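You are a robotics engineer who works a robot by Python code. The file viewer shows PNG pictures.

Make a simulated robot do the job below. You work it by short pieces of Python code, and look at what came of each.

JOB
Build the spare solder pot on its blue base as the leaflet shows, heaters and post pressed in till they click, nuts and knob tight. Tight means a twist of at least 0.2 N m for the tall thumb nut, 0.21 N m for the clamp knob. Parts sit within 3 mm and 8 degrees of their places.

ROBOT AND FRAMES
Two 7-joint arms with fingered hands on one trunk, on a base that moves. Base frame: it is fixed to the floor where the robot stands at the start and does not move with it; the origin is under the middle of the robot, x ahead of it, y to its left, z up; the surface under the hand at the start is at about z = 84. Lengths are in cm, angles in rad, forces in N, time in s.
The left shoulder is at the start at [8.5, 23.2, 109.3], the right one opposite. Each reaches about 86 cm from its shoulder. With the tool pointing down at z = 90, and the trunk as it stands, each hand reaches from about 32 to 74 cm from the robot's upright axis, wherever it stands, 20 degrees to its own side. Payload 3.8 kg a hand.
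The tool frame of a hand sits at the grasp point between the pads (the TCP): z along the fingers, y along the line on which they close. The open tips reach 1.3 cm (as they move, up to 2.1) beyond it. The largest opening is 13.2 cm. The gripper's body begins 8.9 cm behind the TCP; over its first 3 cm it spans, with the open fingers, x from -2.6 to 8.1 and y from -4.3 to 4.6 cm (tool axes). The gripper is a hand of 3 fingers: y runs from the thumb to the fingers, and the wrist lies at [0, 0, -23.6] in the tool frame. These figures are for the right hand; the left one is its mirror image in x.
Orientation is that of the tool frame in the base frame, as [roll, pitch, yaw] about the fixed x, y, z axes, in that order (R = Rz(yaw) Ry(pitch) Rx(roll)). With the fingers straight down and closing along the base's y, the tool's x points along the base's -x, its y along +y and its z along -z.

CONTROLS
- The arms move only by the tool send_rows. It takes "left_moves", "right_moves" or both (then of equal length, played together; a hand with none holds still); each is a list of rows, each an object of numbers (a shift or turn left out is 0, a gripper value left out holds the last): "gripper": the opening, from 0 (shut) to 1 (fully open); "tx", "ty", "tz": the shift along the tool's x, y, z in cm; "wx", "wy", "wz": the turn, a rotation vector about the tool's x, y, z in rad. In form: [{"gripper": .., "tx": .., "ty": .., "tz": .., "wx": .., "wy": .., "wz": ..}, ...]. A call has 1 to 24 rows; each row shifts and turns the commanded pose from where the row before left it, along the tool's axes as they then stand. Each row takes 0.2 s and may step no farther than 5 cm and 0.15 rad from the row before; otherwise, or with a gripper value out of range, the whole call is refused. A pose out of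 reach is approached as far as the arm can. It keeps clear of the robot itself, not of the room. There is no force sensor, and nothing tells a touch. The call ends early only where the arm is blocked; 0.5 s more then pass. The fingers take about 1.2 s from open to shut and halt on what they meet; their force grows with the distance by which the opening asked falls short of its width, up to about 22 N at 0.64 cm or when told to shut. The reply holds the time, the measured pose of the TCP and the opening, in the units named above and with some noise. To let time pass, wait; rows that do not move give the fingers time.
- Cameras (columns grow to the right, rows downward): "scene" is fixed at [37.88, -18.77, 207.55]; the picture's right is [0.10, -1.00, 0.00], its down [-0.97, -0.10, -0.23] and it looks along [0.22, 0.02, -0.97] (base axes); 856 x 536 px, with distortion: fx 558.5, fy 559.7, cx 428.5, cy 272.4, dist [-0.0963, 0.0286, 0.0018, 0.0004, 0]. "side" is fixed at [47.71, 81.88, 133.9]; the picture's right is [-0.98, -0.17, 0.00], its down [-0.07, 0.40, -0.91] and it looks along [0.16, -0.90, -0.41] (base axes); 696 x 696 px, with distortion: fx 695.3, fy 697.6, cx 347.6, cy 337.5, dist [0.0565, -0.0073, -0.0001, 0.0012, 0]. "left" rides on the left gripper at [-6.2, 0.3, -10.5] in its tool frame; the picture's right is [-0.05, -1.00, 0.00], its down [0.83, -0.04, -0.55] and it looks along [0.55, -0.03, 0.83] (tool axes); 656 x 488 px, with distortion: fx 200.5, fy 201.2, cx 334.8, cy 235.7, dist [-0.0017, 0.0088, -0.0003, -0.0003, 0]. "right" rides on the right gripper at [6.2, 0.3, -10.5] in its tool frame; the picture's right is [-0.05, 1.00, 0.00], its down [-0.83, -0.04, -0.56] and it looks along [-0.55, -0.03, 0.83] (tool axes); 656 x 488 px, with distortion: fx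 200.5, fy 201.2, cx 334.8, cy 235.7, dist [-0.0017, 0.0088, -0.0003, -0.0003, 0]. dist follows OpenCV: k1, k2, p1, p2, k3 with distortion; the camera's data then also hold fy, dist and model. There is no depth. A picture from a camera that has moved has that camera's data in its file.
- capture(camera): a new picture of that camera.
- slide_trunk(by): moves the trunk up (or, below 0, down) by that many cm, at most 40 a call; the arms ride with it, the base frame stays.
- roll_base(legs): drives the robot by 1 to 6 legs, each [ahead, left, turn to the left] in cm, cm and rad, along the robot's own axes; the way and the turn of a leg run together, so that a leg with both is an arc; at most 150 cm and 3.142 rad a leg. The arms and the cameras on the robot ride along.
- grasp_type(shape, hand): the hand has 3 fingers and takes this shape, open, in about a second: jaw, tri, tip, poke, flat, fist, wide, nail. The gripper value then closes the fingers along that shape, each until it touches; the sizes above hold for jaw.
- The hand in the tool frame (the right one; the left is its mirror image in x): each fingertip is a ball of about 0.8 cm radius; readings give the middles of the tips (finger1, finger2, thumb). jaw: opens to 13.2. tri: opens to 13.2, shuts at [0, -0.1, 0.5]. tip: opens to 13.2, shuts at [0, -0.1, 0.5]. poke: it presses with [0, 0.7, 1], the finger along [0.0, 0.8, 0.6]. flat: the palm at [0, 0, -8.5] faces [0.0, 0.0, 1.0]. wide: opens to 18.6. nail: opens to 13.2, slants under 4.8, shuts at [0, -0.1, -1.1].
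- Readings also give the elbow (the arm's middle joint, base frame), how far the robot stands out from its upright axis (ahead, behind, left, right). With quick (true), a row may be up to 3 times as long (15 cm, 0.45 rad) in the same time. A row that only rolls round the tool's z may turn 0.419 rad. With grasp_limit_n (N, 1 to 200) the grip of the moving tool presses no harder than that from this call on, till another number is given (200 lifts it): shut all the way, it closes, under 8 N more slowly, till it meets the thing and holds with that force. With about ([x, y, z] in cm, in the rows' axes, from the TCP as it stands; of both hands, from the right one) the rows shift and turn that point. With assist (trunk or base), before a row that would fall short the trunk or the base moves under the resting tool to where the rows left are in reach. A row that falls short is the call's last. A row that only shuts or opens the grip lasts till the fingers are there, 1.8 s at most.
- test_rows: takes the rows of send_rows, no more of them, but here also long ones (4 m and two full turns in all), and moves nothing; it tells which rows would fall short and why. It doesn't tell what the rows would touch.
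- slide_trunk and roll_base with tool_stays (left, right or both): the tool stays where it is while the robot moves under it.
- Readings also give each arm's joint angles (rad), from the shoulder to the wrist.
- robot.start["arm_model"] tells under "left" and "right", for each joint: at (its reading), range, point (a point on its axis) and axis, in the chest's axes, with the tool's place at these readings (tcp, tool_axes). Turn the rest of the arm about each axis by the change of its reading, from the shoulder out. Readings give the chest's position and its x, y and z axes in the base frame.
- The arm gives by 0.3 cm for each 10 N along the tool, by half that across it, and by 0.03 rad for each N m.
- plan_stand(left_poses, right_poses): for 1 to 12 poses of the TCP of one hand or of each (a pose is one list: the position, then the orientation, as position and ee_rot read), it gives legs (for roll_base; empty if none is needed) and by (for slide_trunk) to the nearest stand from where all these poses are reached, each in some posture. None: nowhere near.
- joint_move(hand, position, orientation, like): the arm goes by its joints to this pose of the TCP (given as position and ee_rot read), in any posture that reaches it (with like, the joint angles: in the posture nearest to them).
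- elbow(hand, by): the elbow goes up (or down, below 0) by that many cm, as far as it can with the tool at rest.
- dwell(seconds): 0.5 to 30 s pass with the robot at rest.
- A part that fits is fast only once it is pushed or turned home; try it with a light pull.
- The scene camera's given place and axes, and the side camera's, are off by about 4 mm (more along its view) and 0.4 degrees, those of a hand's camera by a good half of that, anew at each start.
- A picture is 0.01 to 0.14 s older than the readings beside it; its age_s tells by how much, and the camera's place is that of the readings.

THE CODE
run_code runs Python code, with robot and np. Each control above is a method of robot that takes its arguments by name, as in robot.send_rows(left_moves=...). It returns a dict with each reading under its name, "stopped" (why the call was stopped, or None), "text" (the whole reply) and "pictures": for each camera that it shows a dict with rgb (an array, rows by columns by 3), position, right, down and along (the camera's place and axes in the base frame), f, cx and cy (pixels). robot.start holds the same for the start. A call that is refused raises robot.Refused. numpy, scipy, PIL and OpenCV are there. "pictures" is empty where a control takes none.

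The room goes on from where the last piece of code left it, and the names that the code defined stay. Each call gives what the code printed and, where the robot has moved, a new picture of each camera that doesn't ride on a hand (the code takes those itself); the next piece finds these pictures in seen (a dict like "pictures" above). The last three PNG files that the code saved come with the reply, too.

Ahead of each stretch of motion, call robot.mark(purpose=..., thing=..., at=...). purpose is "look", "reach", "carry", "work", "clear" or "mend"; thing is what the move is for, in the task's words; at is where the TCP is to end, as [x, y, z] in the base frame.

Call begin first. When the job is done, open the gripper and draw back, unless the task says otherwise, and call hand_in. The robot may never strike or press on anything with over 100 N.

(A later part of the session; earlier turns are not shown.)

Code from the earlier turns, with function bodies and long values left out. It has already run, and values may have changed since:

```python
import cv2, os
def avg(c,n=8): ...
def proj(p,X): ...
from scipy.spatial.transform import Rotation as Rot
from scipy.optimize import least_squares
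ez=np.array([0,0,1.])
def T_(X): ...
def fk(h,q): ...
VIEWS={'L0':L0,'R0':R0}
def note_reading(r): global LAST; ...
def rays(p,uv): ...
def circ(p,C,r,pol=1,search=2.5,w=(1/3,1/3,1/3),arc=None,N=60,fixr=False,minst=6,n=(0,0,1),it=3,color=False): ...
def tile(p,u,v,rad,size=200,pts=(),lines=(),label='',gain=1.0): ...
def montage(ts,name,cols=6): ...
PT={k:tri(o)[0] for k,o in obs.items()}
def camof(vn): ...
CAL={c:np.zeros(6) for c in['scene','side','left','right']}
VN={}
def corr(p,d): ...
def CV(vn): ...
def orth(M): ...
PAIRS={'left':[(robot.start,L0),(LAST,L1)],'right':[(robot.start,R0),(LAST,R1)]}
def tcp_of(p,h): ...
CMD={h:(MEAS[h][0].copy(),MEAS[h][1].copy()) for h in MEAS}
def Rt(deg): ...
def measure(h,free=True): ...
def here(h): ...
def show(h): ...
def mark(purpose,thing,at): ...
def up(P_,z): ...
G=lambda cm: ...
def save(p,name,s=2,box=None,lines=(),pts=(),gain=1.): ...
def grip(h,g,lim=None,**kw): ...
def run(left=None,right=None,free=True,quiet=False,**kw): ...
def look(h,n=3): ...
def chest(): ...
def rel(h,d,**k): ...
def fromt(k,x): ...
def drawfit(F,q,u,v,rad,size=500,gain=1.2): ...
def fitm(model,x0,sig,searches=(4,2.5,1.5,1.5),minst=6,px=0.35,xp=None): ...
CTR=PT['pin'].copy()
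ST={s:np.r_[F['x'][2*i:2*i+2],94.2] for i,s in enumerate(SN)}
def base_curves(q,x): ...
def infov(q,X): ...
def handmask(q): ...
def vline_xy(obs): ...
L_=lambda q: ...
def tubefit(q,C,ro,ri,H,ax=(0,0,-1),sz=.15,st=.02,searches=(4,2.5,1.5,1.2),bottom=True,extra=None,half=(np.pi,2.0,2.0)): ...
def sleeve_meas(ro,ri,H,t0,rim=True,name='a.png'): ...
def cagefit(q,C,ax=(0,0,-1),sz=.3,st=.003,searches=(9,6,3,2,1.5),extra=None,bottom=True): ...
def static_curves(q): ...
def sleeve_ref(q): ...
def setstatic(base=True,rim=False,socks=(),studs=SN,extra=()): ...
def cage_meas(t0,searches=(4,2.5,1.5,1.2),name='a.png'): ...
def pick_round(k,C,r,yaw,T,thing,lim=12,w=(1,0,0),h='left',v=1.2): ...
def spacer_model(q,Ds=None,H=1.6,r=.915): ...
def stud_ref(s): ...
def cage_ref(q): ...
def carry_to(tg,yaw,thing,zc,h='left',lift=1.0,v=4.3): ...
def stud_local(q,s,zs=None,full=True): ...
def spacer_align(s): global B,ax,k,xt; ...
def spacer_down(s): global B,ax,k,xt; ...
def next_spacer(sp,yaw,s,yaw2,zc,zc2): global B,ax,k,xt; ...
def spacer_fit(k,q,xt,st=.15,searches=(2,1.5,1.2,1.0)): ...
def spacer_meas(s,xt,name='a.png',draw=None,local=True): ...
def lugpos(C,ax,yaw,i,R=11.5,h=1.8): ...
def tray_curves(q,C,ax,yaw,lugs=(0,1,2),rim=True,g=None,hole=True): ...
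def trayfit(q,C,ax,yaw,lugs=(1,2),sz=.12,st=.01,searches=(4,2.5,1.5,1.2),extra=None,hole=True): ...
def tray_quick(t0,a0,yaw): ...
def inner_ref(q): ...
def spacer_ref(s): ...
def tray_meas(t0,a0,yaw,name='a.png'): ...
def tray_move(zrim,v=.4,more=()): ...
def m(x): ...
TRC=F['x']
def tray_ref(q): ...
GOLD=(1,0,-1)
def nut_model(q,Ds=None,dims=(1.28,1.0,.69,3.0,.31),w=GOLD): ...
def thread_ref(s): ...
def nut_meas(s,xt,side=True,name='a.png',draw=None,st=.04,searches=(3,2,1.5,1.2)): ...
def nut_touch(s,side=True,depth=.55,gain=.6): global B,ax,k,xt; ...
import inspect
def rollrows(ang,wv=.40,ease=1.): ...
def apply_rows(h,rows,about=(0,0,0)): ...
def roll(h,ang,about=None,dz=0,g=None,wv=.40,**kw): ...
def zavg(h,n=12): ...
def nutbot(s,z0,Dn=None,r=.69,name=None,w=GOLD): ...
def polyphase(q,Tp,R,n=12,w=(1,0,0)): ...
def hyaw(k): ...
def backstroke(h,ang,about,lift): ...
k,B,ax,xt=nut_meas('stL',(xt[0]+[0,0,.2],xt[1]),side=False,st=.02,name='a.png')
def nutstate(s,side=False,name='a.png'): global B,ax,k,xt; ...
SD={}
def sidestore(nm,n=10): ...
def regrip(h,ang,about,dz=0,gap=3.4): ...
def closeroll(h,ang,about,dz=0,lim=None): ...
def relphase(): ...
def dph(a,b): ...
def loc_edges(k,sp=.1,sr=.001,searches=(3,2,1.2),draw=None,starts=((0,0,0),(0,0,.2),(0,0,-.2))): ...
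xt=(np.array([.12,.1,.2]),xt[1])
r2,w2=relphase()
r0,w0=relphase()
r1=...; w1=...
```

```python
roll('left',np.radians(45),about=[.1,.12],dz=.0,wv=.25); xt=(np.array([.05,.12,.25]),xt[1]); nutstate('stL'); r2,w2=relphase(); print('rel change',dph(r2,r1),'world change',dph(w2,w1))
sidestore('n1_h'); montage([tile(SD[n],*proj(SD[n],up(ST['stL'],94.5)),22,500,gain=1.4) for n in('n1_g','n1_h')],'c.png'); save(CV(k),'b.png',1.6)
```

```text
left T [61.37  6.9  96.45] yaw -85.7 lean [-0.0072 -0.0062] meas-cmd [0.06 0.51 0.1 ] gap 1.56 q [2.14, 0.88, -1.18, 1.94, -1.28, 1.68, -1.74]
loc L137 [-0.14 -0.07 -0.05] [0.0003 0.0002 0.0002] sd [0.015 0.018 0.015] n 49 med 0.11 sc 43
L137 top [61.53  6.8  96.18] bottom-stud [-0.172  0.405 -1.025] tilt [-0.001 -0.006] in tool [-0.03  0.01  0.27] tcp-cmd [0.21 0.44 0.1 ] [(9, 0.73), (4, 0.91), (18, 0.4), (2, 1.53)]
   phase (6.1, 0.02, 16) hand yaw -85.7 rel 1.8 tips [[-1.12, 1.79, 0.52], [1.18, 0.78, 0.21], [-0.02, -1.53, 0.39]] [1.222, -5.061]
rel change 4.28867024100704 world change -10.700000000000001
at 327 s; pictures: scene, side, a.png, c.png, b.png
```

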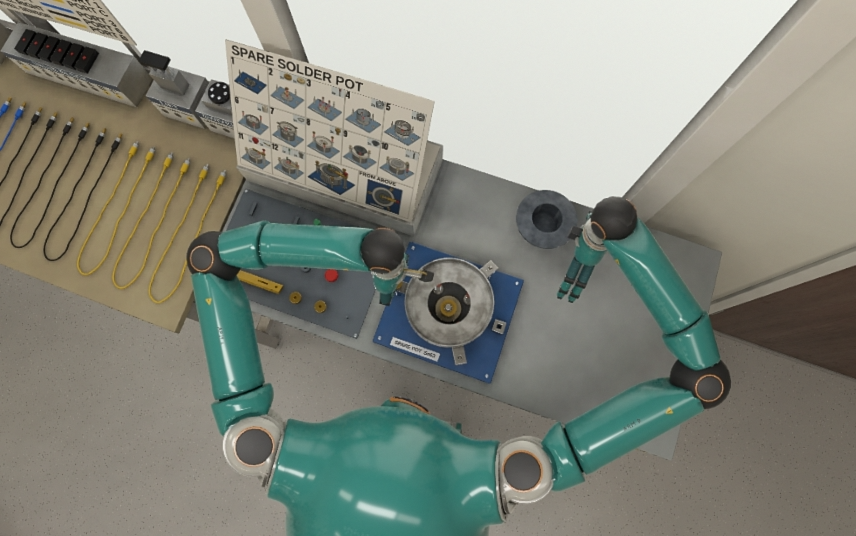

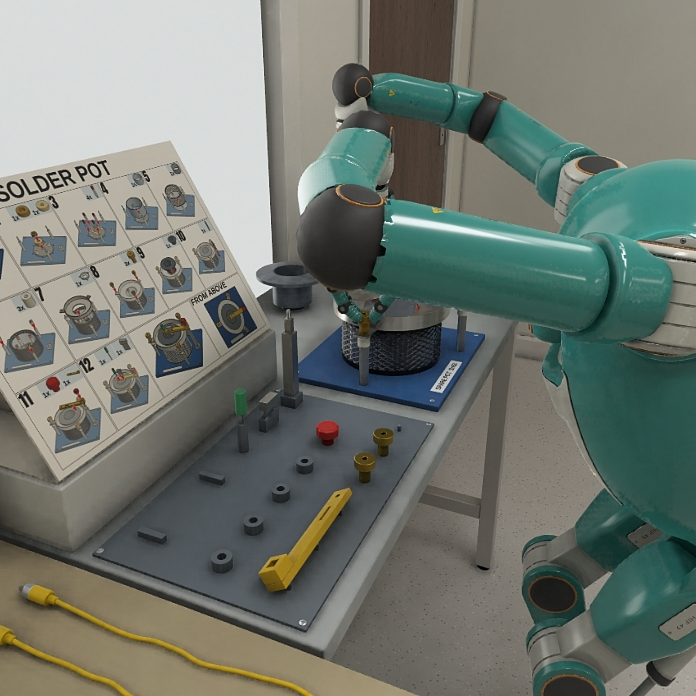

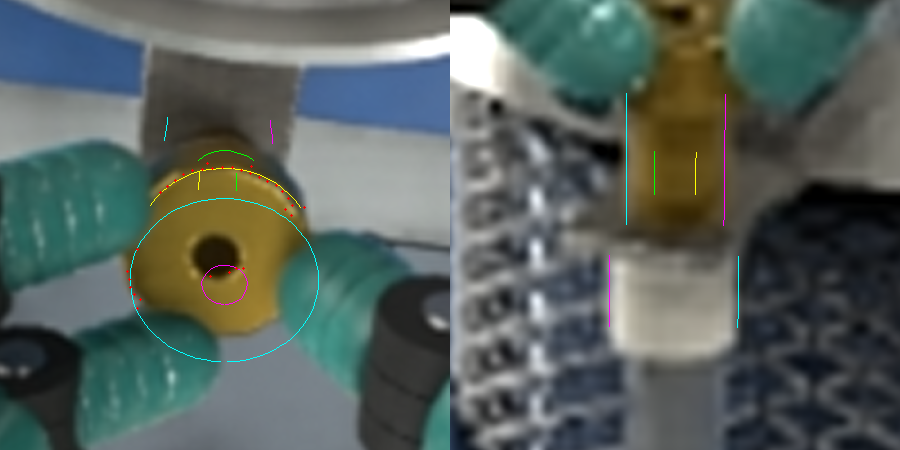

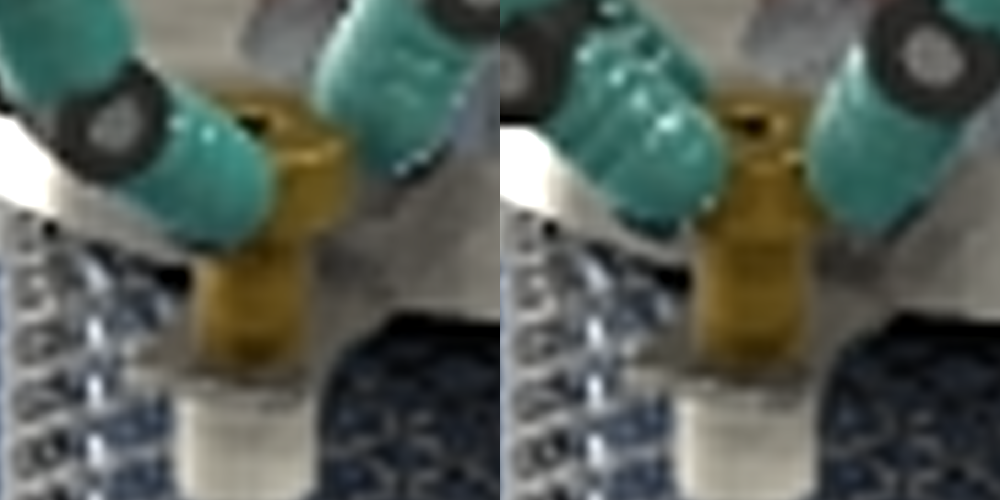

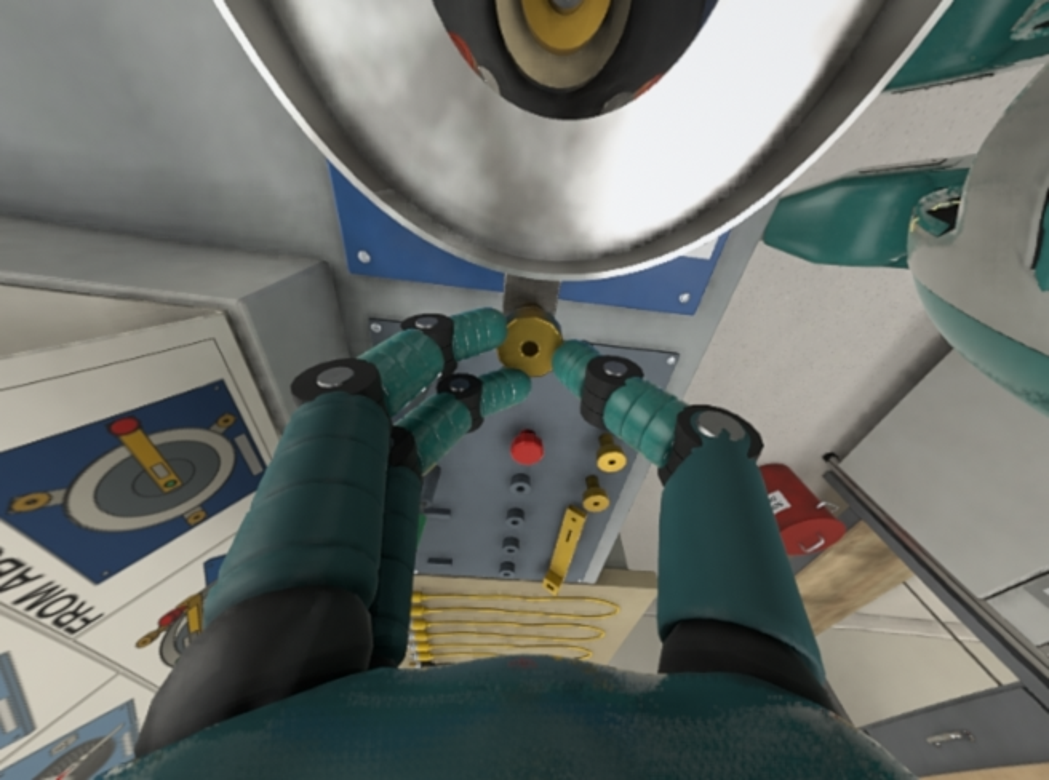

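```python
xt=(np.array([-.5,.12,.27]),xt[1]); nutstate('stL'); r2,w2=relphase(); print('world phases',w0,w1,w2)
for kk in['L135','L136']:
    for w in [(1,0,0),GOLD,(0,0,1)]:
        print(kk,w,polyphase(CV(kk),up(ST['stL'],96.21),1.28,w=w))
for w in [(1,0,0),GOLD,(0,0,1)]: print(k,w,polyphase(CV(k),fromt(k,xt[0]),1.28,w=w))
print(T_(TRC))
```

```text
loc L138 [-0.14 -0.07 -0.05] [0.0004 0.0003 0.0004] sd [0.015 0.019 0.015] n 48 med 0.1 sc 43
L138 top [61.7   6.42 96.09] bottom-stud [-0.013  0.033 -1.11 ] tilt [-0.005 -0.004] in tool [-0.42  0.15  0.36] tcp-cmd [0.21 0.44 0.1 ] [(38, 0.38), (24, 0.17), (17, 0.32), (10, 0.11)]
   phase (29.2, 0.022, 66) hand yaw -85.7 rel 24.9 tips [[-1.12, 1.79, 0.52], [1.18, 0.78, 0.21], [-0.02, -1.53, 0.39]] [1.222, -5.061]
world phases 7.0 16.8 29.2
L135 (1, 0, 0) (7.0, 0.016, 120)
L135 (1, 0, -1) (7.2, 0.012, 120)
L135 (0, 0, 1) (6.1, 0.016, 120)
L136 (1, 0, 0) (17.9, 0.017, 69)
L136 (1, 0, -1) (16.0, 0.01, 65)
L136 (0, 0, 1) (15.2, 0.021, 68)
L138 (1, 0, 0) (29.2, 0.022, 66)
L138 (1, 0, -1) (29.0, 0.011, 65)
L138 (0, 0, 1) (30.0, 0.018, 62)
[61.82732509 -5.14038595 95.03133906]
at 327 s; pictures: a.png
```

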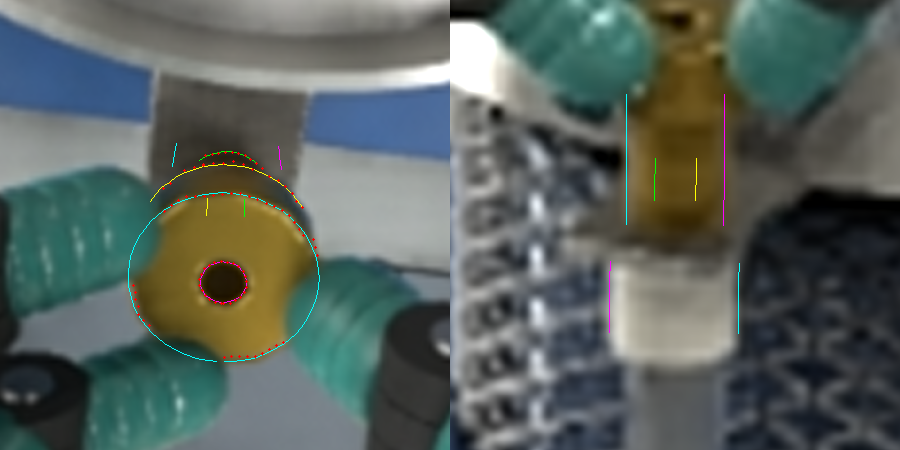

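```python
montage([tile(SD[n],*proj(SD[n],up(CTR,91)),75,650,gain=1.3) for n in('n1_e','n1_h')],'a.png')
montage([tile(SD[n],*proj(SD[n],up(ST['stL'],93)),16,400,gain=1.5) for n in('n1_e','n1_g','n1_h')],'b.png')
Sn=corr(avg('scene',6),CAL['scene'])
F,C_,a_,y_=trayfit(Sn,TRC,-ez,90,lugs=(1,2)); print(np.round(T_(C_),2),np.round(T_(a_),3),y_,F['rms'])
montage([drawfit(F,Sn,*proj(Sn,TRC),80,900)],'c.png')
```

```text
[61.74 -5.14 95.01] [ 0.023 -0.01  -1.   ] 90.11115258503258 [(50, 0.2), (49, 0.17), (60, 0.15), (13, 0.25), (20, 0.11)]
at 327 s; pictures: a.png, b.png, c.png
```

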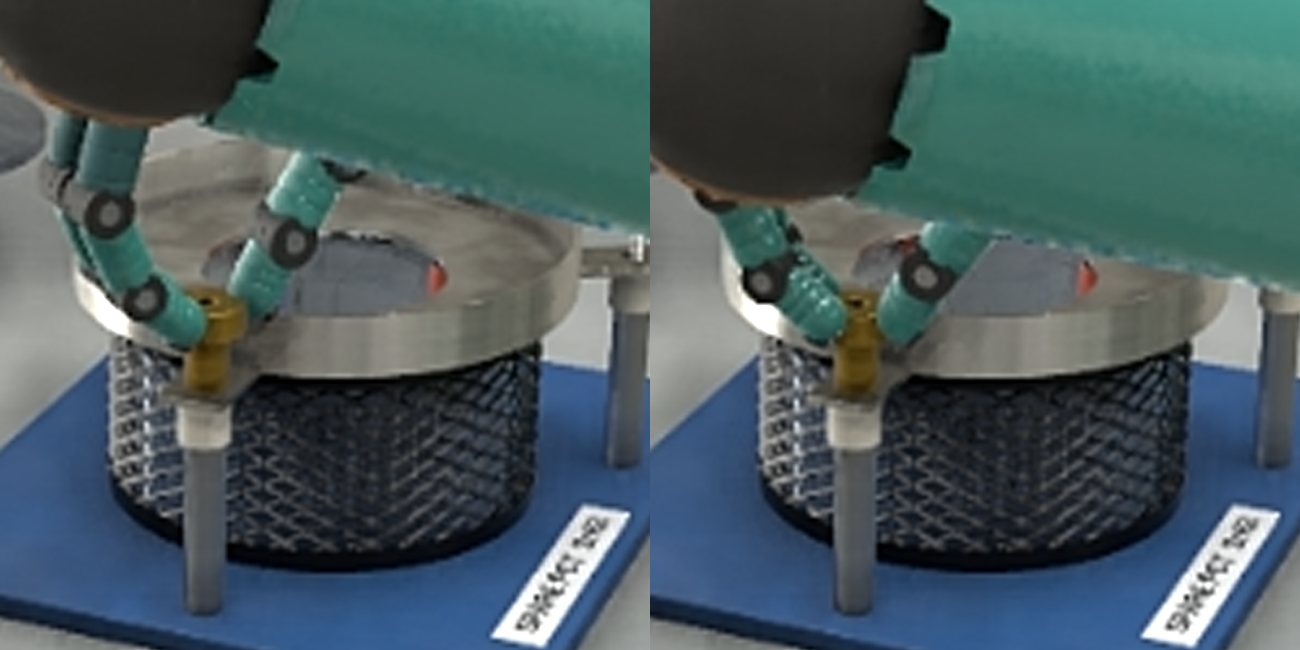

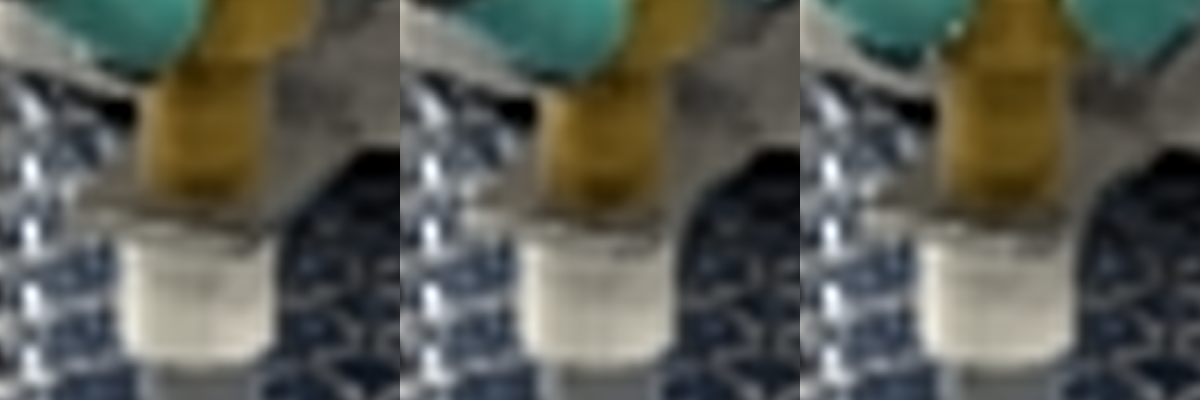

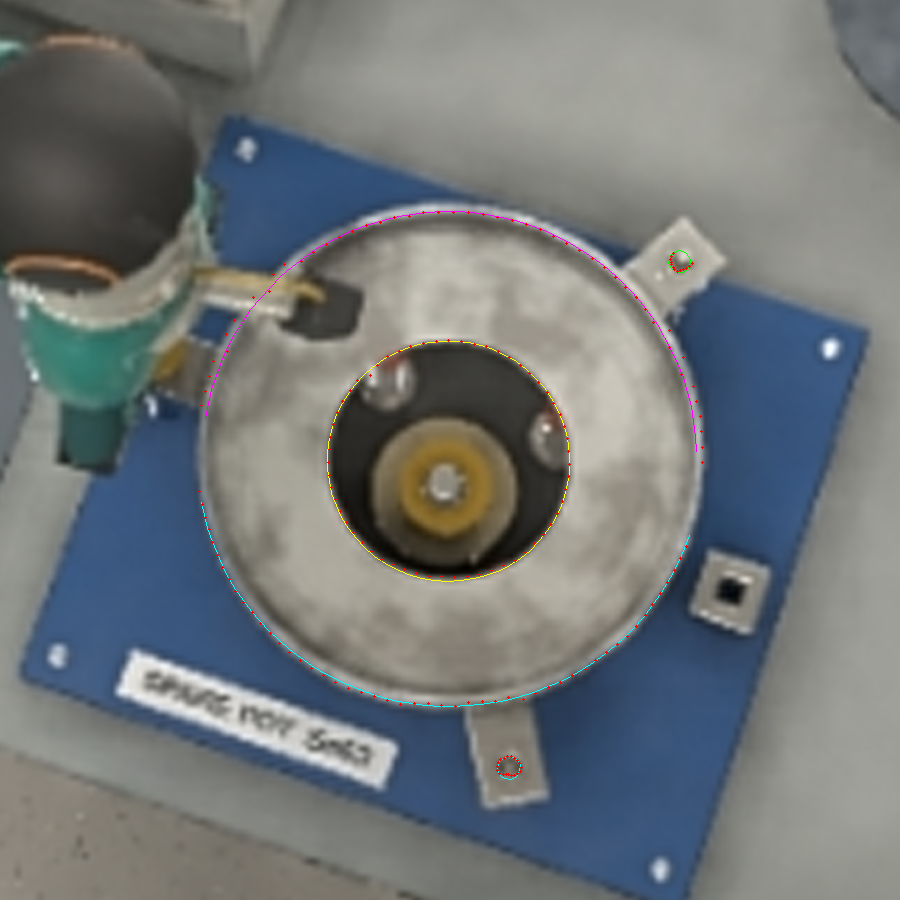

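```python
kA,qA=look('left',8); rA=LAST
mark('clear','thumb nut 1',here('left')[0]+[0,0,4])
grip('left',G(4.2)); measure('left',False); show('left')
kB,qB=look('left',8)
def relpose(kA,kB,name=None):
    qA=CV(kA); qB=CV(kB)
    g=lambda q:cv2.cvtColor(np.clip(q['rgb'],0,255).astype(np.uint8),cv2.COLOR_RGB2GRAY)
    a,b=g(qA),g(qB); m=((handmask(qA)>0)|(handmask(qB)>0)).astype(np.uint8); m=cv2.dilate(m,np.ones((15,15),np.uint8))
    p0=cv2.goodFeaturesToTrack(a,400,.01,5,mask=((m==0)*255).astype(np.uint8))
    p1,s1,_=cv2.calcOpticalFlowPyrLK(a,b,p0,None,winSize=(13,13),maxLevel=3); pb,s2,_=cv2.calcOpticalFlowPyrLK(b,a,p1,None,winSize=(13,13),maxLevel=3)
    ok=(s1[:,0]>0)&(s2[:,0]>0)&(np.linalg.norm(pb-p0,axis=2)[:,0]<.15); p0=p0[ok,0].astype(float); p1=p1[ok,0].astype(float)
    dA=rays(qA,p0); dA/=np.linalg.norm(dA,axis=1)[:,None]
    qB0=dict(qB); qB0.update({n:qA[n] for n in('position','right','down','along')}); dB=rays(qB0,p1); dB/=np.linalg.norm(dB,axis=1)[:,None]
    # depth prior: table plane where the ray hits the table, else far
    tt=np.where(dA[:,2]<-.02,(84.5-qA['position'][2])/np.minimum(dA[:,2],-.02),1e3); X=T_(qA['position']+dA*tt[:,None]) if False else np.array([T_(qA['position']+d*t) for d,t in zip(dA,tt)])
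    ontab=(X[:,0]>48)&(X[:,0]<75)&(X[:,1]<55)&(X[:,1]>-30)
    iz0=np.where(ontab,1/tt,1/80.); sz=np.where(ontab,.12/tt,1/60.)
    def res(x):
        d=Rot.from_rotvec(x[3:6]).apply(dB); v=dA-iz0[:,None]*x[:3]; v/=np.linalg.norm(v,axis=1)[:,None]; e=d-v
        tdir=x[:3]-dA*(dA@x[:3])[:,None]; L=np.linalg.norm(tdir,axis=1)+1e-9; u=tdir/L[:,None]; w=np.cross(dA,u); s0=.0006
        return np.r_[np.sum(e*u,1)/np.hypot(s0,sz*L),np.sum(e*w,1)/s0]
    s=least_squares(res,np.r_[qB['position']-qA['position']+1e-3,0,0,0],loss='cauchy',x_scale=[1,1,1,.02,.02,.02]); sd=np.sqrt(np.diag(np.linalg.inv(s.jac.T@s.jac)))
    print('relpose n',len(p0),'t',np.round(T_(s.x[:3]),3),'rot',np.round(T_(s.x[3:]),4),'sd',np.round(sd[3:],4),'med',np.round(np.median(abs(s.fun)),2))
    if name: save(qA,name,1.6,pts=list(p0))
    return s.x
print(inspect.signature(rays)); x=relpose(kA,kB,'b.png')
print(rA['left_ee_rot'],LAST['left_ee_rot'],rA['left_joint angles'],LAST['left_joint angles'])
xt=(np.array([.12,.12,.2]),xt[1]); nutstate('stL')
```

```text
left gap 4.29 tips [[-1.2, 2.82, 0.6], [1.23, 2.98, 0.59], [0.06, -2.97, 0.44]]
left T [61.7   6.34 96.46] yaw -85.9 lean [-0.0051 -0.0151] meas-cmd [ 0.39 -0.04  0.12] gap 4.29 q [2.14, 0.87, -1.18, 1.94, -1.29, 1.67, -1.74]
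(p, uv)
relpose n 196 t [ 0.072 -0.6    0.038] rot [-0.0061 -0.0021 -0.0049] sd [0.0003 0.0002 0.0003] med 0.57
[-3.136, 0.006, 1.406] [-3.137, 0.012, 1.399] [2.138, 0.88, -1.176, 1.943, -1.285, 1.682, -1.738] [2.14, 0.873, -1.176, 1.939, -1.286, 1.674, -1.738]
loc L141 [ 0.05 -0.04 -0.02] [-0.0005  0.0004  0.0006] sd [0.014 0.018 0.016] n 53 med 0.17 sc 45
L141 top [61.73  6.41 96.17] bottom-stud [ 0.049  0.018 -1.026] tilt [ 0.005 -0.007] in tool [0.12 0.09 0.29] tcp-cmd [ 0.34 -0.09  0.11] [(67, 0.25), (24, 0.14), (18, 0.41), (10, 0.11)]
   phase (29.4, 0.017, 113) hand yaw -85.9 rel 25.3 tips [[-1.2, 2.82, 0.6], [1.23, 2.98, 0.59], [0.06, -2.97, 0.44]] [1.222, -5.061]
at 328 s; pictures: scene, side, b.png, a.png
```

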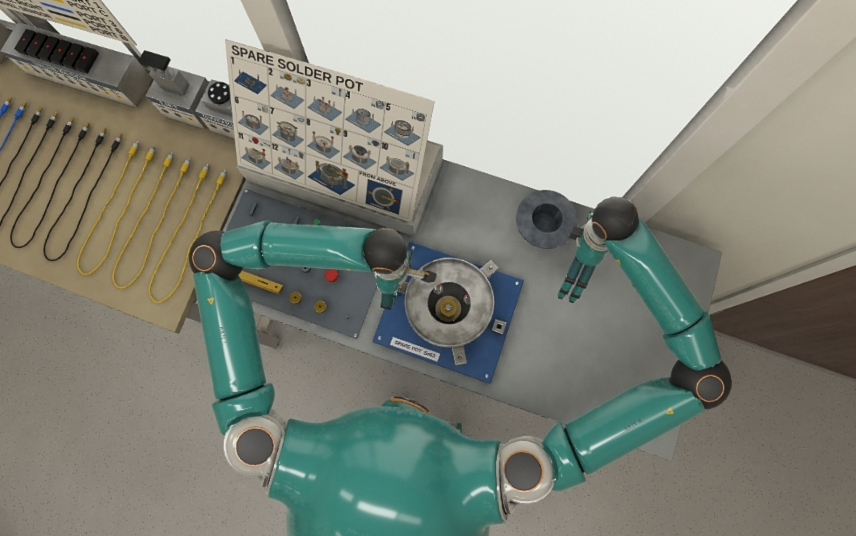

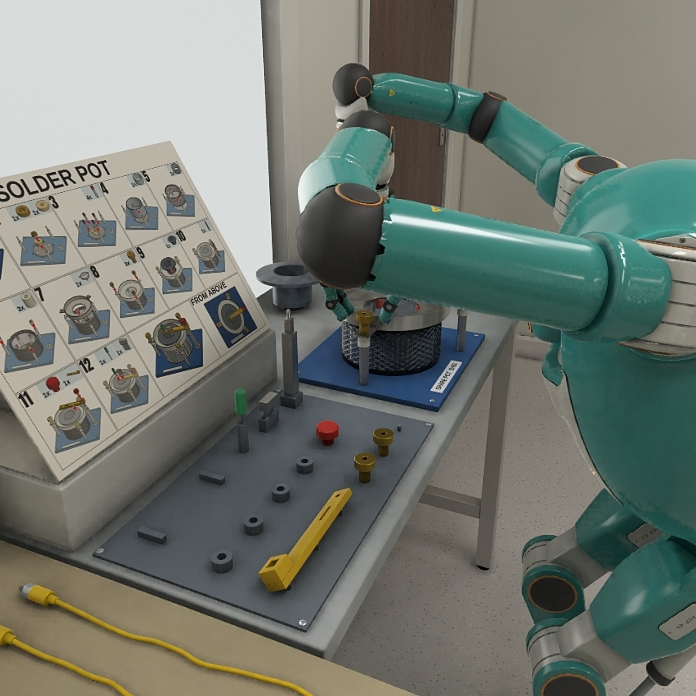

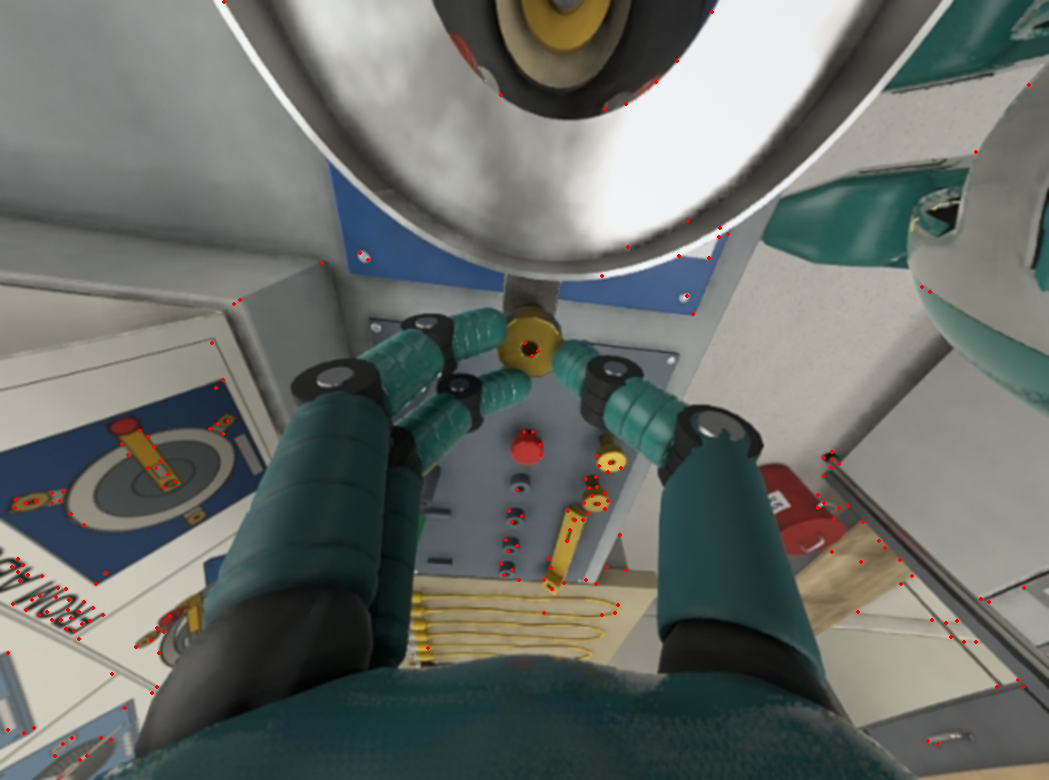

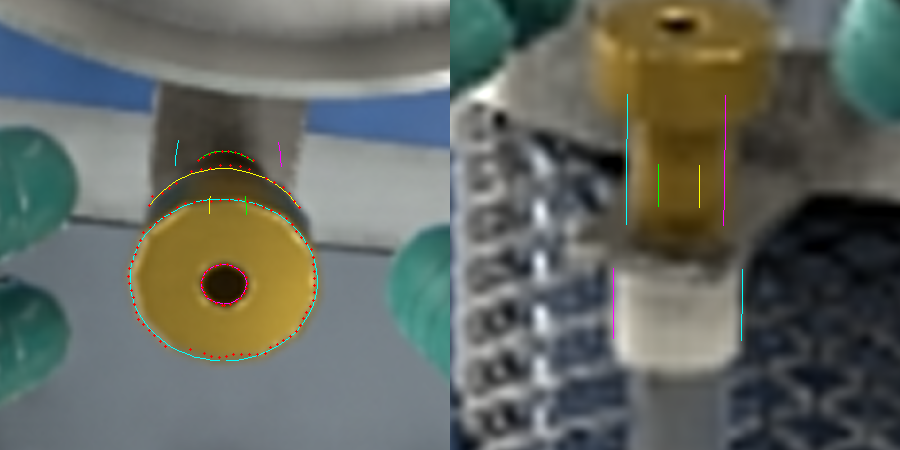

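```python
for a_,b_ in [('L117','L118'),('L125','L126'),('L122','L123')]: relpose(a_,b_)
qa=np.array(rA['left_joint angles']); qb=np.array(LAST['left_joint angles'])
print([ (r_['time'],r_['right_joint angles']) for r_,_ in PAIRS['left'][-8:]])
```

```text
relpose n 269 t [-0.04   0.035 -0.162] rot [-0.0003  0.0003  0.0001] sd [0.0002 0.0002 0.0001] med 0.4
relpose n 343 t [-0.002  0.003  0.079] rot [ 0.0007  0.0006 -0.0006] sd [0.0001 0.0001 0.0001] med 0.24
relpose n 261 t [-0.011  0.099 -0.041] rot [ 0.0003  0.0005 -0.0038] sd [0.0002 0.0002 0.0001] med 0.34
[(311.4, [2.028, 1.539, -1.182, 1.747, -1.286, 1.787, 0.97]), (314.9, [2.019, 1.539, -1.185, 1.749, -1.288, 1.78, 0.97]), (316.9, [2.035, 1.541, -1.178, 1.747, -1.285, 1.794, 0.97]), (322.2, [2.021, 1.539, -1.185, 1.749, -1.288, 1.782, 0.97]), (325.7, [2.033, 1.541, -1.18, 1.747, -1.285, 1.792, 0.97]), (327.1, [2.018, 1.538, -1.187, 1.751, -1.29, 1.778, 0.969]), (328.4, [2.019, 1.539, -1.187, 1.751, -1.29, 1.778, 0.969]), (328.4, [2.019, 1.539, -1.187, 1.751, -1.29, 1.778, 0.969])]
at 328 s; pictures: none, as the robot has not moved
```

```python
def fkpose(r_,h='left'):
    p,R,_=fk(h,r_[h+'_joint angles']); c=np.array(r_['chest position']); A=orth(np.array(r_['chest axes']).T)
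    return c+A@p,A@R
prev=None
for r_,pic in PAIRS['left'][-22:]:
    p,R=fkpose(r_); y=np.degrees(Rot.from_matrix(R@Rt(0).T).as_euler('xyz')[2]); P2,R2=tcp_of(pic,'left'); y2=np.degrees(Rot.from_matrix(R2@Rt(0).T).as_euler('xyz')[2])
    print(r_['time'],np.round(T_(p),2),'fk yaw %.2f'%y,'cam yaw %.2f'%y2,'lean',np.round(T_(R[:,2])[:2],4),'q7',r_['left_joint angles'][6],r_['robot x, y, heading'],r_['chest axes'][1][0])
print('cmd yaw',np.degrees(Rot.from_matrix(CMD['left'][1]@Rt(0).T).as_euler('xyz')[2]),np.round(T_(CMD['left'][0]),2),np.round(T_(CMD['left'][1][:,2]),4))
# Jacobian check
c,A=chest(); p0,R0_,pts=fk('left',qb); J=[]
for i in range(7):
    d=np.zeros(7); d[i]=1e-4; p1,R1_,_=fk('left',qb+d); J.append(np.r_[T_(A@(p1-p0))/1e-4/100,T_(A@Rot.from_matrix(R1_@R0_.T).as_rotvec())/1e-4])
J=np.array(J).T; print(np.round(J,3)); print('tau for F',np.round(J[:3].T@[-8,44,0],2),'dq',np.round(qa-qb,3))
```

```text
279.0 [61.64  6.47 97.24] fk yaw -179.78 cam yaw -179.82 lean [-0.0075 -0.0141] q7 2.716 [19.67, -12.2, 0.006] -0.0016
279.9 [61.58  6.49 96.89] fk yaw -179.91 cam yaw -179.90 lean [-0.0097 -0.0128] q7 2.717 [19.67, -12.2, 0.006] -0.0016
280.5 [61.5   6.54 96.7 ] fk yaw -179.88 cam yaw -179.92 lean [-0.0094 -0.0119] q7 2.721 [19.67, -12.19, 0.006] -0.0017
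282.7 [61.72  6.14 96.7 ] fk yaw 0.07 cam yaw 0.04 lean [-0.0084 -0.0111] q7 -0.284 [19.67, -12.2, 0.006] -0.0016
284.7 [61.38  6.3  96.54] fk yaw -146.14 cam yaw -146.11 lean [-0.0071 -0.0152] q7 -2.773 [19.67, -12.19, 0.006] -0.0017
289.5 [61.53  6.37 96.83] fk yaw -176.25 cam yaw -176.39 lean [-0.0071 -0.015 ] q7 2.779 [19.68, -12.2, 0.006] -0.0017
290.8 [61.51  6.45 96.82] fk yaw -176.61 cam yaw -176.60 lean [-0.0066 -0.0151] q7 2.773 [19.68, -12.19, 0.006] -0.0017
293.4 [61.57  6.06 96.78] fk yaw -45.68 cam yaw -45.80 lean [-0.0016 -0.0111] q7 -1.051 [19.67, -12.2, 0.006] -0.0017
295.0 [61.4   6.51 96.63] fk yaw -150.93 cam yaw -151.01 lean [-0.0071 -0.014 ] q7 -2.859 [19.67, -12.2, 0.006] -0.0017
295.6 [61.44  6.55 96.67] fk yaw -150.87 cam yaw -150.91 lean [-0.0084 -0.0119] q7 -2.859 [19.67, -12.2, 0.006] -0.0017
300.2 [61.44  6.49 96.76] fk yaw -175.27 cam yaw -175.32 lean [-0.0045 -0.009 ] q7 2.803 [19.68, -12.2, 0.006] -0.0016
303.5 [61.8   6.29 96.8 ] fk yaw 19.46 cam yaw 19.34 lean [-0.0046 -0.0074] q7 0.044 [19.67, -12.2, 0.006] -0.0017
305.0 [61.69  6.19 96.8 ] fk yaw -55.51 cam yaw -55.65 lean [-0.006  -0.0093] q7 -1.227 [19.68, -12.2, 0.006] -0.0017
306.7 [61.34  6.51 96.68] fk yaw -150.65 cam yaw -150.71 lean [-0.0039 -0.0159] q7 -2.85 [19.67, -12.2, 0.006] -0.0016
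311.4 [61.36  6.52 96.78] fk yaw -174.97 cam yaw -174.98 lean [-0.0018 -0.011 ] q7 2.808 [19.68, -12.2, 0.006] -0.0016
314.9 [61.67  6.16 96.63] fk yaw -40.50 cam yaw -40.44 lean [-0.0075 -0.0085] q7 -0.969 [19.67, -12.2, 0.006] -0.0016
316.9 [61.36  6.34 96.68] fk yaw -145.10 cam yaw -145.31 lean [-0.0062 -0.0134] q7 -2.752 [19.67, -12.2, 0.006] -0.0017
322.2 [61.38  6.48 96.79] fk yaw -175.75 cam yaw -175.81 lean [-0.0059 -0.0156] q7 2.793 [19.67, -12.2, 0.006] -0.0016
325.7 [61.46  6.24 96.55] fk yaw -40.53 cam yaw -40.61 lean [-0.0099 -0.011 ] q7 -0.97 [19.67, -12.19, 0.006] -0.0018
327.1 [61.38  6.77 96.68] fk yaw -85.60 cam yaw -85.68 lean [-0.0056 -0.007 ] q7 -1.738 [19.68, -12.19, 0.006] -0.0019
328.4 [61.52  6.21 96.7 ] fk yaw -85.81 cam yaw -85.93 lean [-0.0033 -0.0142] q7 -1.738 [19.67, -12.2, 0.006] -0.0015
328.4 [61.52  6.21 96.7 ] fk yaw -85.81 cam yaw -85.93 lean [-0.0033 -0.0142] q7 -1.738 [19.67, -12.2, 0.006] -0.0015
cmd yaw -85.79501907997964 [61.31  6.39 96.35] [-0.0062 -0.0155 -0.9999]
[[ 0.082  0.144  0.046 -0.262 -0.228 -0.056 -0.   ]
 [-0.09   0.344 -0.17  -0.036 -0.056  0.23  -0.   ]
 [ 0.357  0.105  0.306 -0.079  0.002 -0.003  0.   ]
 [ 0.103 -0.057 -0.779  0.293 -0.237  0.971  0.003]
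 [-0.959 -0.271 -0.59  -0.043  0.965  0.238  0.014]
 [-0.264  0.961 -0.213 -0.955 -0.116 -0.007  1.   ]]
tau for F [-4.6  13.97 -7.86  0.51 -0.64 10.55 -0.  ] dq [-0.002  0.007  0.     0.004  0.001  0.008  0.   ]
at 328 s; pictures: none, as the robot has not moved
```

```python
mark('work','thumb nut 1: last nip',here('left')[0]-[0,0,.25])
run(rel('left',(0,0,-.28),v=.3),free=True,quiet=True)
grip('left',0,lim=200); xt=(np.array([.12,.12,.02]),xt[1]); nutstate('stL',name='b.png'); r0,w0=relphase(); kC=k; print(fkpose(LAST)[0])
def lag(h='left'):
    p,R=fkpose(LAST,h); e=Rot.from_matrix(R@CMD[h][1].T).as_rotvec(); return np.round(T_(p-CMD[h][0]),2),np.round(T_(e),4)
print('lag',lag())
roll('left',np.radians(18),about=[.12,.14],wv=.2); nutstate('stL'); r1,w1=relphase(); print('rel change',dph(r1,r0),'world change',dph(w1,w0),'lag',lag())
```

```text
left gap 1.75 tips [[-1.2, 1.73, 0.55], [1.24, 1.62, 0.63], [0.02, -2.04, 0.35]]
loc L142 [-0.01  0.01 -0.07] [ 0.0002 -0.0007  0.0014] sd [0.013 0.017 0.016] n 52 med 0.17 sc 45
L142 top [61.71  6.42 96.11] bottom-stud [ 0.072 -0.003 -1.086] tilt [ 0.018 -0.015] in tool [0.12 0.04 0.07] tcp-cmd [ 0.37 -0.09  0.12] [(54, 0.17), (24, 0.1), (14, 0.4), (5, 0.44)]
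   phase (28.7, 0.014, 92) hand yaw -85.8 rel 24.5 tips [[-1.2, 1.73, 0.55], [1.24, 1.62, 0.63], [0.02, -2.04, 0.35]] [1.222, -5.061]
[61.23777765 -8.74715375 96.36277784]
lag (array([ 0.23, -0.14,  0.3 ]), array([ 0.0031, -0.0034,  0.0001]))
left T [61.56  6.37 96.13] yaw -103.7 lean [-0.009  -0.0091] meas-cmd [ 0.28 -0.06  0.07] gap 1.75 q [2.11, 0.86, -1.15, 1.94, -1.31, 1.7, -2.04]
loc L143 [-0.05  0.05  0.06] [-0.0003  0.0004 -0.0001] sd [0.015 0.017 0.015] n 48 med 0.17 sc 40
L143 top [61.7   6.36 96.23] bottom-stud [ 0.035 -0.018 -0.973] tilt [ 0.011 -0.003] in tool [-0.06  0.09 -0.11] tcp-cmd [0.35 0.01 0.05] [(33, 0.14), (24, 0.07), (13, 0.36), (8, 0.06)]
   phase (28.8, 0.011, 51) hand yaw -103.7 rel 12.5 tips [[-1.19, 1.46, 0.32], [1.19, 1.26, 0.39], [0.01, -1.7, 0.26]] [0.873, -5.411]
rel change -11.987115675051442 world change 0.10000000000000142 lag (array([0.24, 0.  , 0.21]), array([0.0075, 0.0021, 0.003 ]))
at 332 s; pictures: scene, side, b.png, a.png
```

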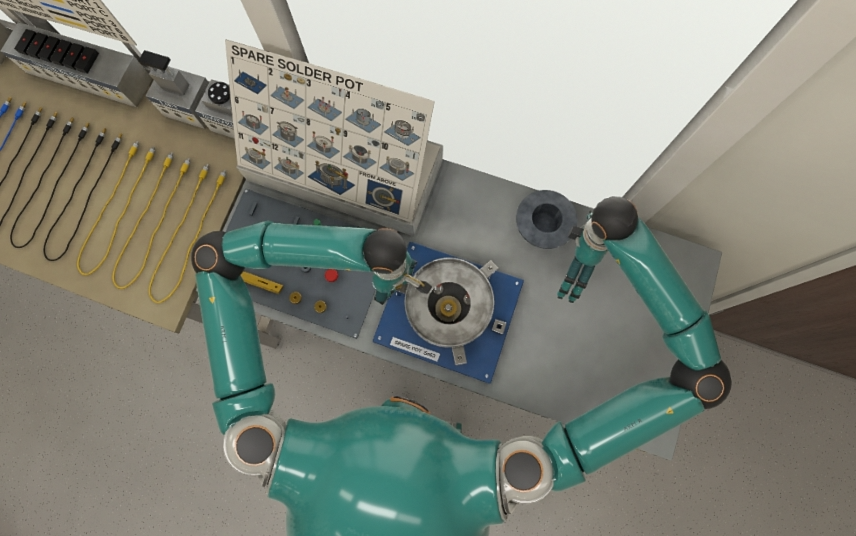

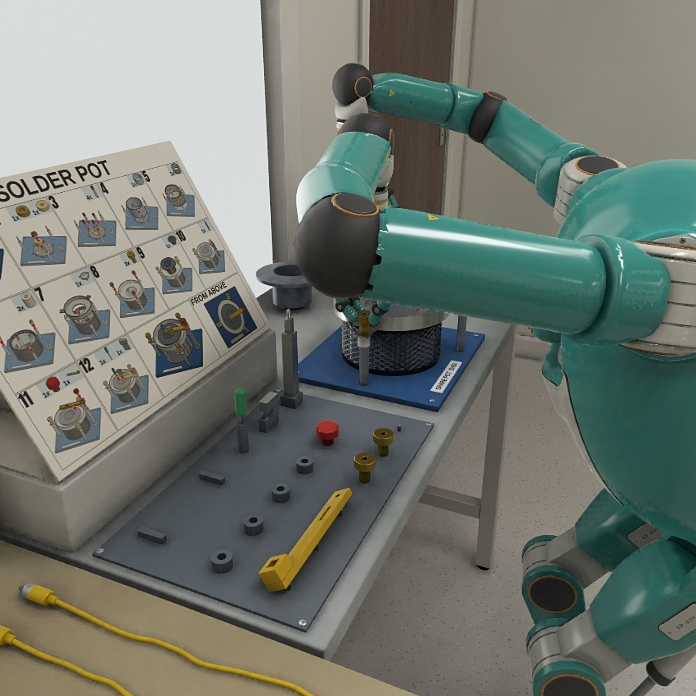

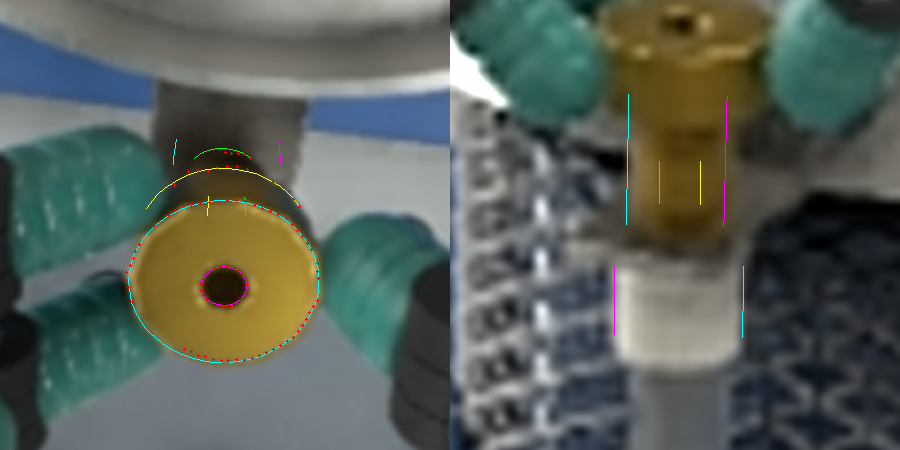

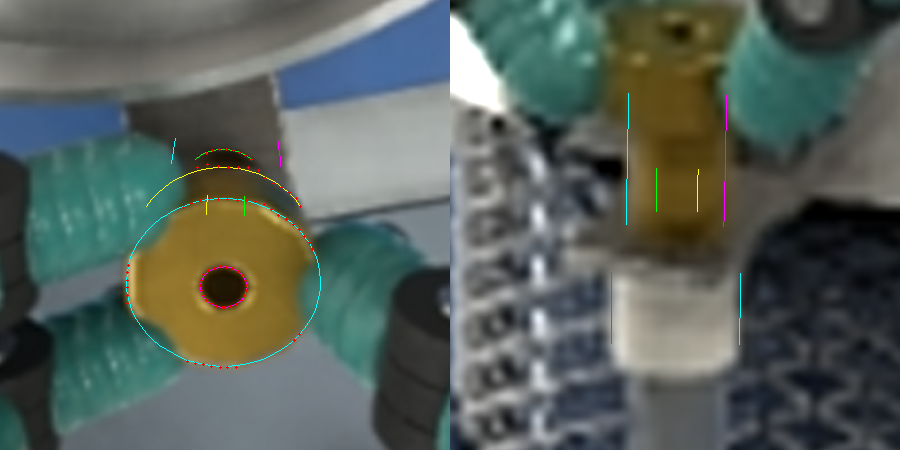

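```python
roll('left',np.radians(17),about=[.0,.12],wv=.3); xt=(np.array([-.2,.1,0]),xt[1]); nutstate('stL'); r2,w2=relphase(); print('rel change',dph(r2,r1),'world change',dph(w2,w1),'lag',lag())
```

```text
left T [61.8   6.77 96.14] yaw -120.5 lean [-0.0097 -0.0061] meas-cmd [0.51 0.3  0.07] gap 1.76 q [2.08, 0.85, -1.12, 1.93, -1.32, 1.73, -2.34]
loc L144 [-0.05 -0.09  0.03] [-0.0002  0.0009  0.0002] sd [0.013 0.012 0.011] n 58 med 0.13 sc 51
L144 top [61.69  6.36 96.19] bottom-stud [ 0.008 -0.006 -1.008] tilt [0.005 0.002] in tool [-0.35  0.06 -0.13] tcp-cmd [ 0.52  0.23 -0.  ] [(38, 0.14), (24, 0.05), (14, 0.33), (10, 0.07)]
   phase (28.1, 0.018, 67) hand yaw -120.5 rel 28.6 tips [[-1.16, 1.58, 0.5], [1.16, 1.05, 0.45], [0.01, -1.7, 0.26]] [0.698, -5.76]
rel change -13.86909680657763 world change -0.6999999999999993 lag (array([0.35, 0.12, 0.17]), array([0.0087, 0.0026, 0.0039]))
at 332 s; pictures: scene, side, a.png
```

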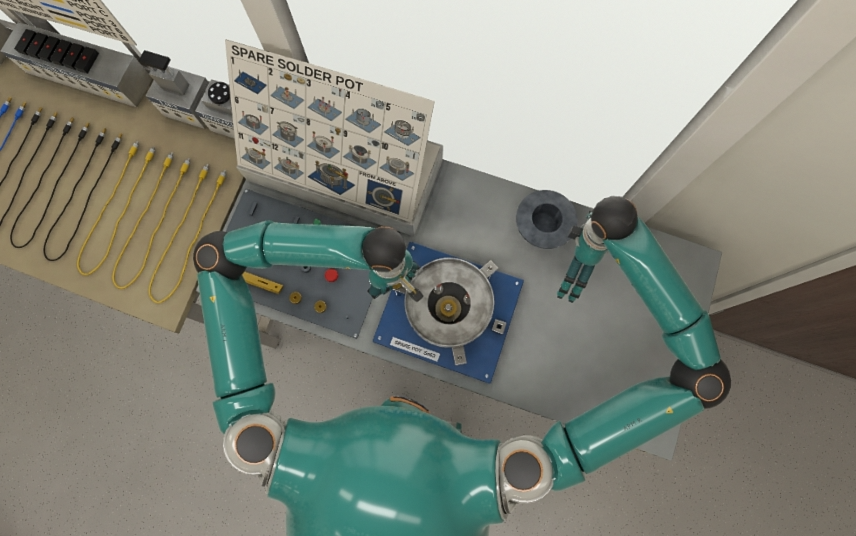

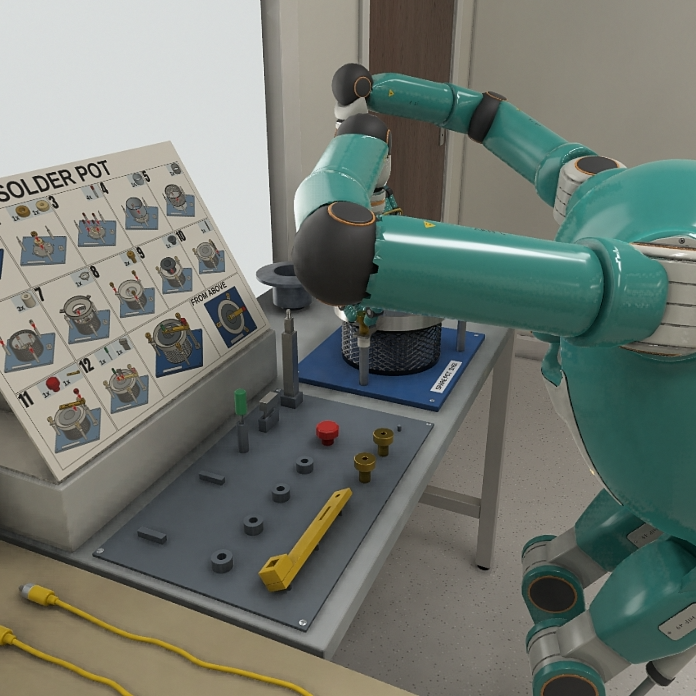

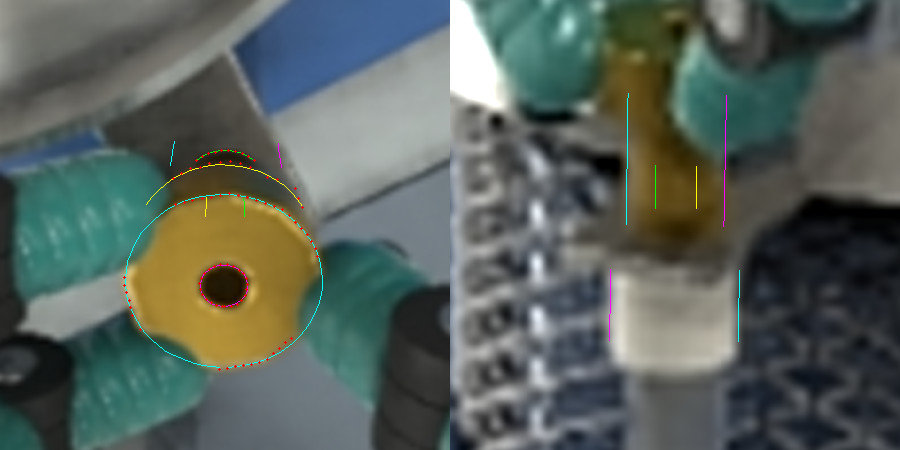

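```python
kA,qA=look('left',8); rA=LAST
mark('clear','thumb nut 1',here('left')[0]+[0,0,5])
r=note_reading(robot.send_rows(left_moves=[{'gripper':G(4.2)}])); measure('left',False); show('left')
kB,qB=look('left',8); x=relpose(kA,kB); print(rA['left_joint angles'],LAST['left_joint angles'],'lag',lag())
xt=(np.array([.12,.12,-.1]),xt[1]); nutstate('stL')
q=CV(k); 
for n in('n2','n1'):
    f=circ(q,PT[n],1.28,search=5); print(n,np.round(T_(PT[n]),2),f and (np.round(T_(f['C']),2),round(f['r'],2),round(f['rms'],2)))
save(q,'b.png',1.6)
```

```text
left T [61.51  6.4  96.37] yaw -120.9 lean [-0.0045 -0.0179] meas-cmd [ 0.21 -0.06  0.3 ] gap 4.5 q [2.1, 0.86, -1.13, 1.94, -1.31, 1.71, -2.34]
relpose n 144 t [-0.373 -0.37   0.302] rot [-0.0094 -0.0078 -0.0068] sd [0.0003 0.0004 0.0002] med 0.68
[2.082, 0.853, -1.115, 1.934, -1.321, 1.73, -2.339] [2.105, 0.864, -1.127, 1.941, -1.306, 1.707, -2.342] lag (array([ 0.21, -0.26,  0.61]), array([-0.003 , -0.0054, -0.0017]))
loc L147 [-0.2  -0.09  0.02] [-0.0004  0.0007  0.001 ] sd [0.012 0.012 0.011] n 78 med 0.21 sc 61
L147 top [61.71  6.37 96.18] bottom-stud [ 0.049 -0.02  -1.017] tilt [ 0.014 -0.005] in tool [ 0.13 -0.    0.12] tcp-cmd [ 0.35 -0.21  0.24] [(70, 0.14), (24, 0.08), (18, 0.3), (10, 0.16)]
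   phase (28.9, 0.013, 120) hand yaw -121.0 rel 29.9 tips [[-1.22, 2.97, 0.51], [1.2, 3.0, 0.46], [0.0, -2.96, 0.46]] [0.698, -5.76]
n2 [52.66 21.56 87.28] (array([52.57, 21.22, 87.28]), np.float64(0.98), 0.32)
n1 [52.64 27.57 87.27] None
at 334 s; pictures: scene, side, a.png, b.png
```

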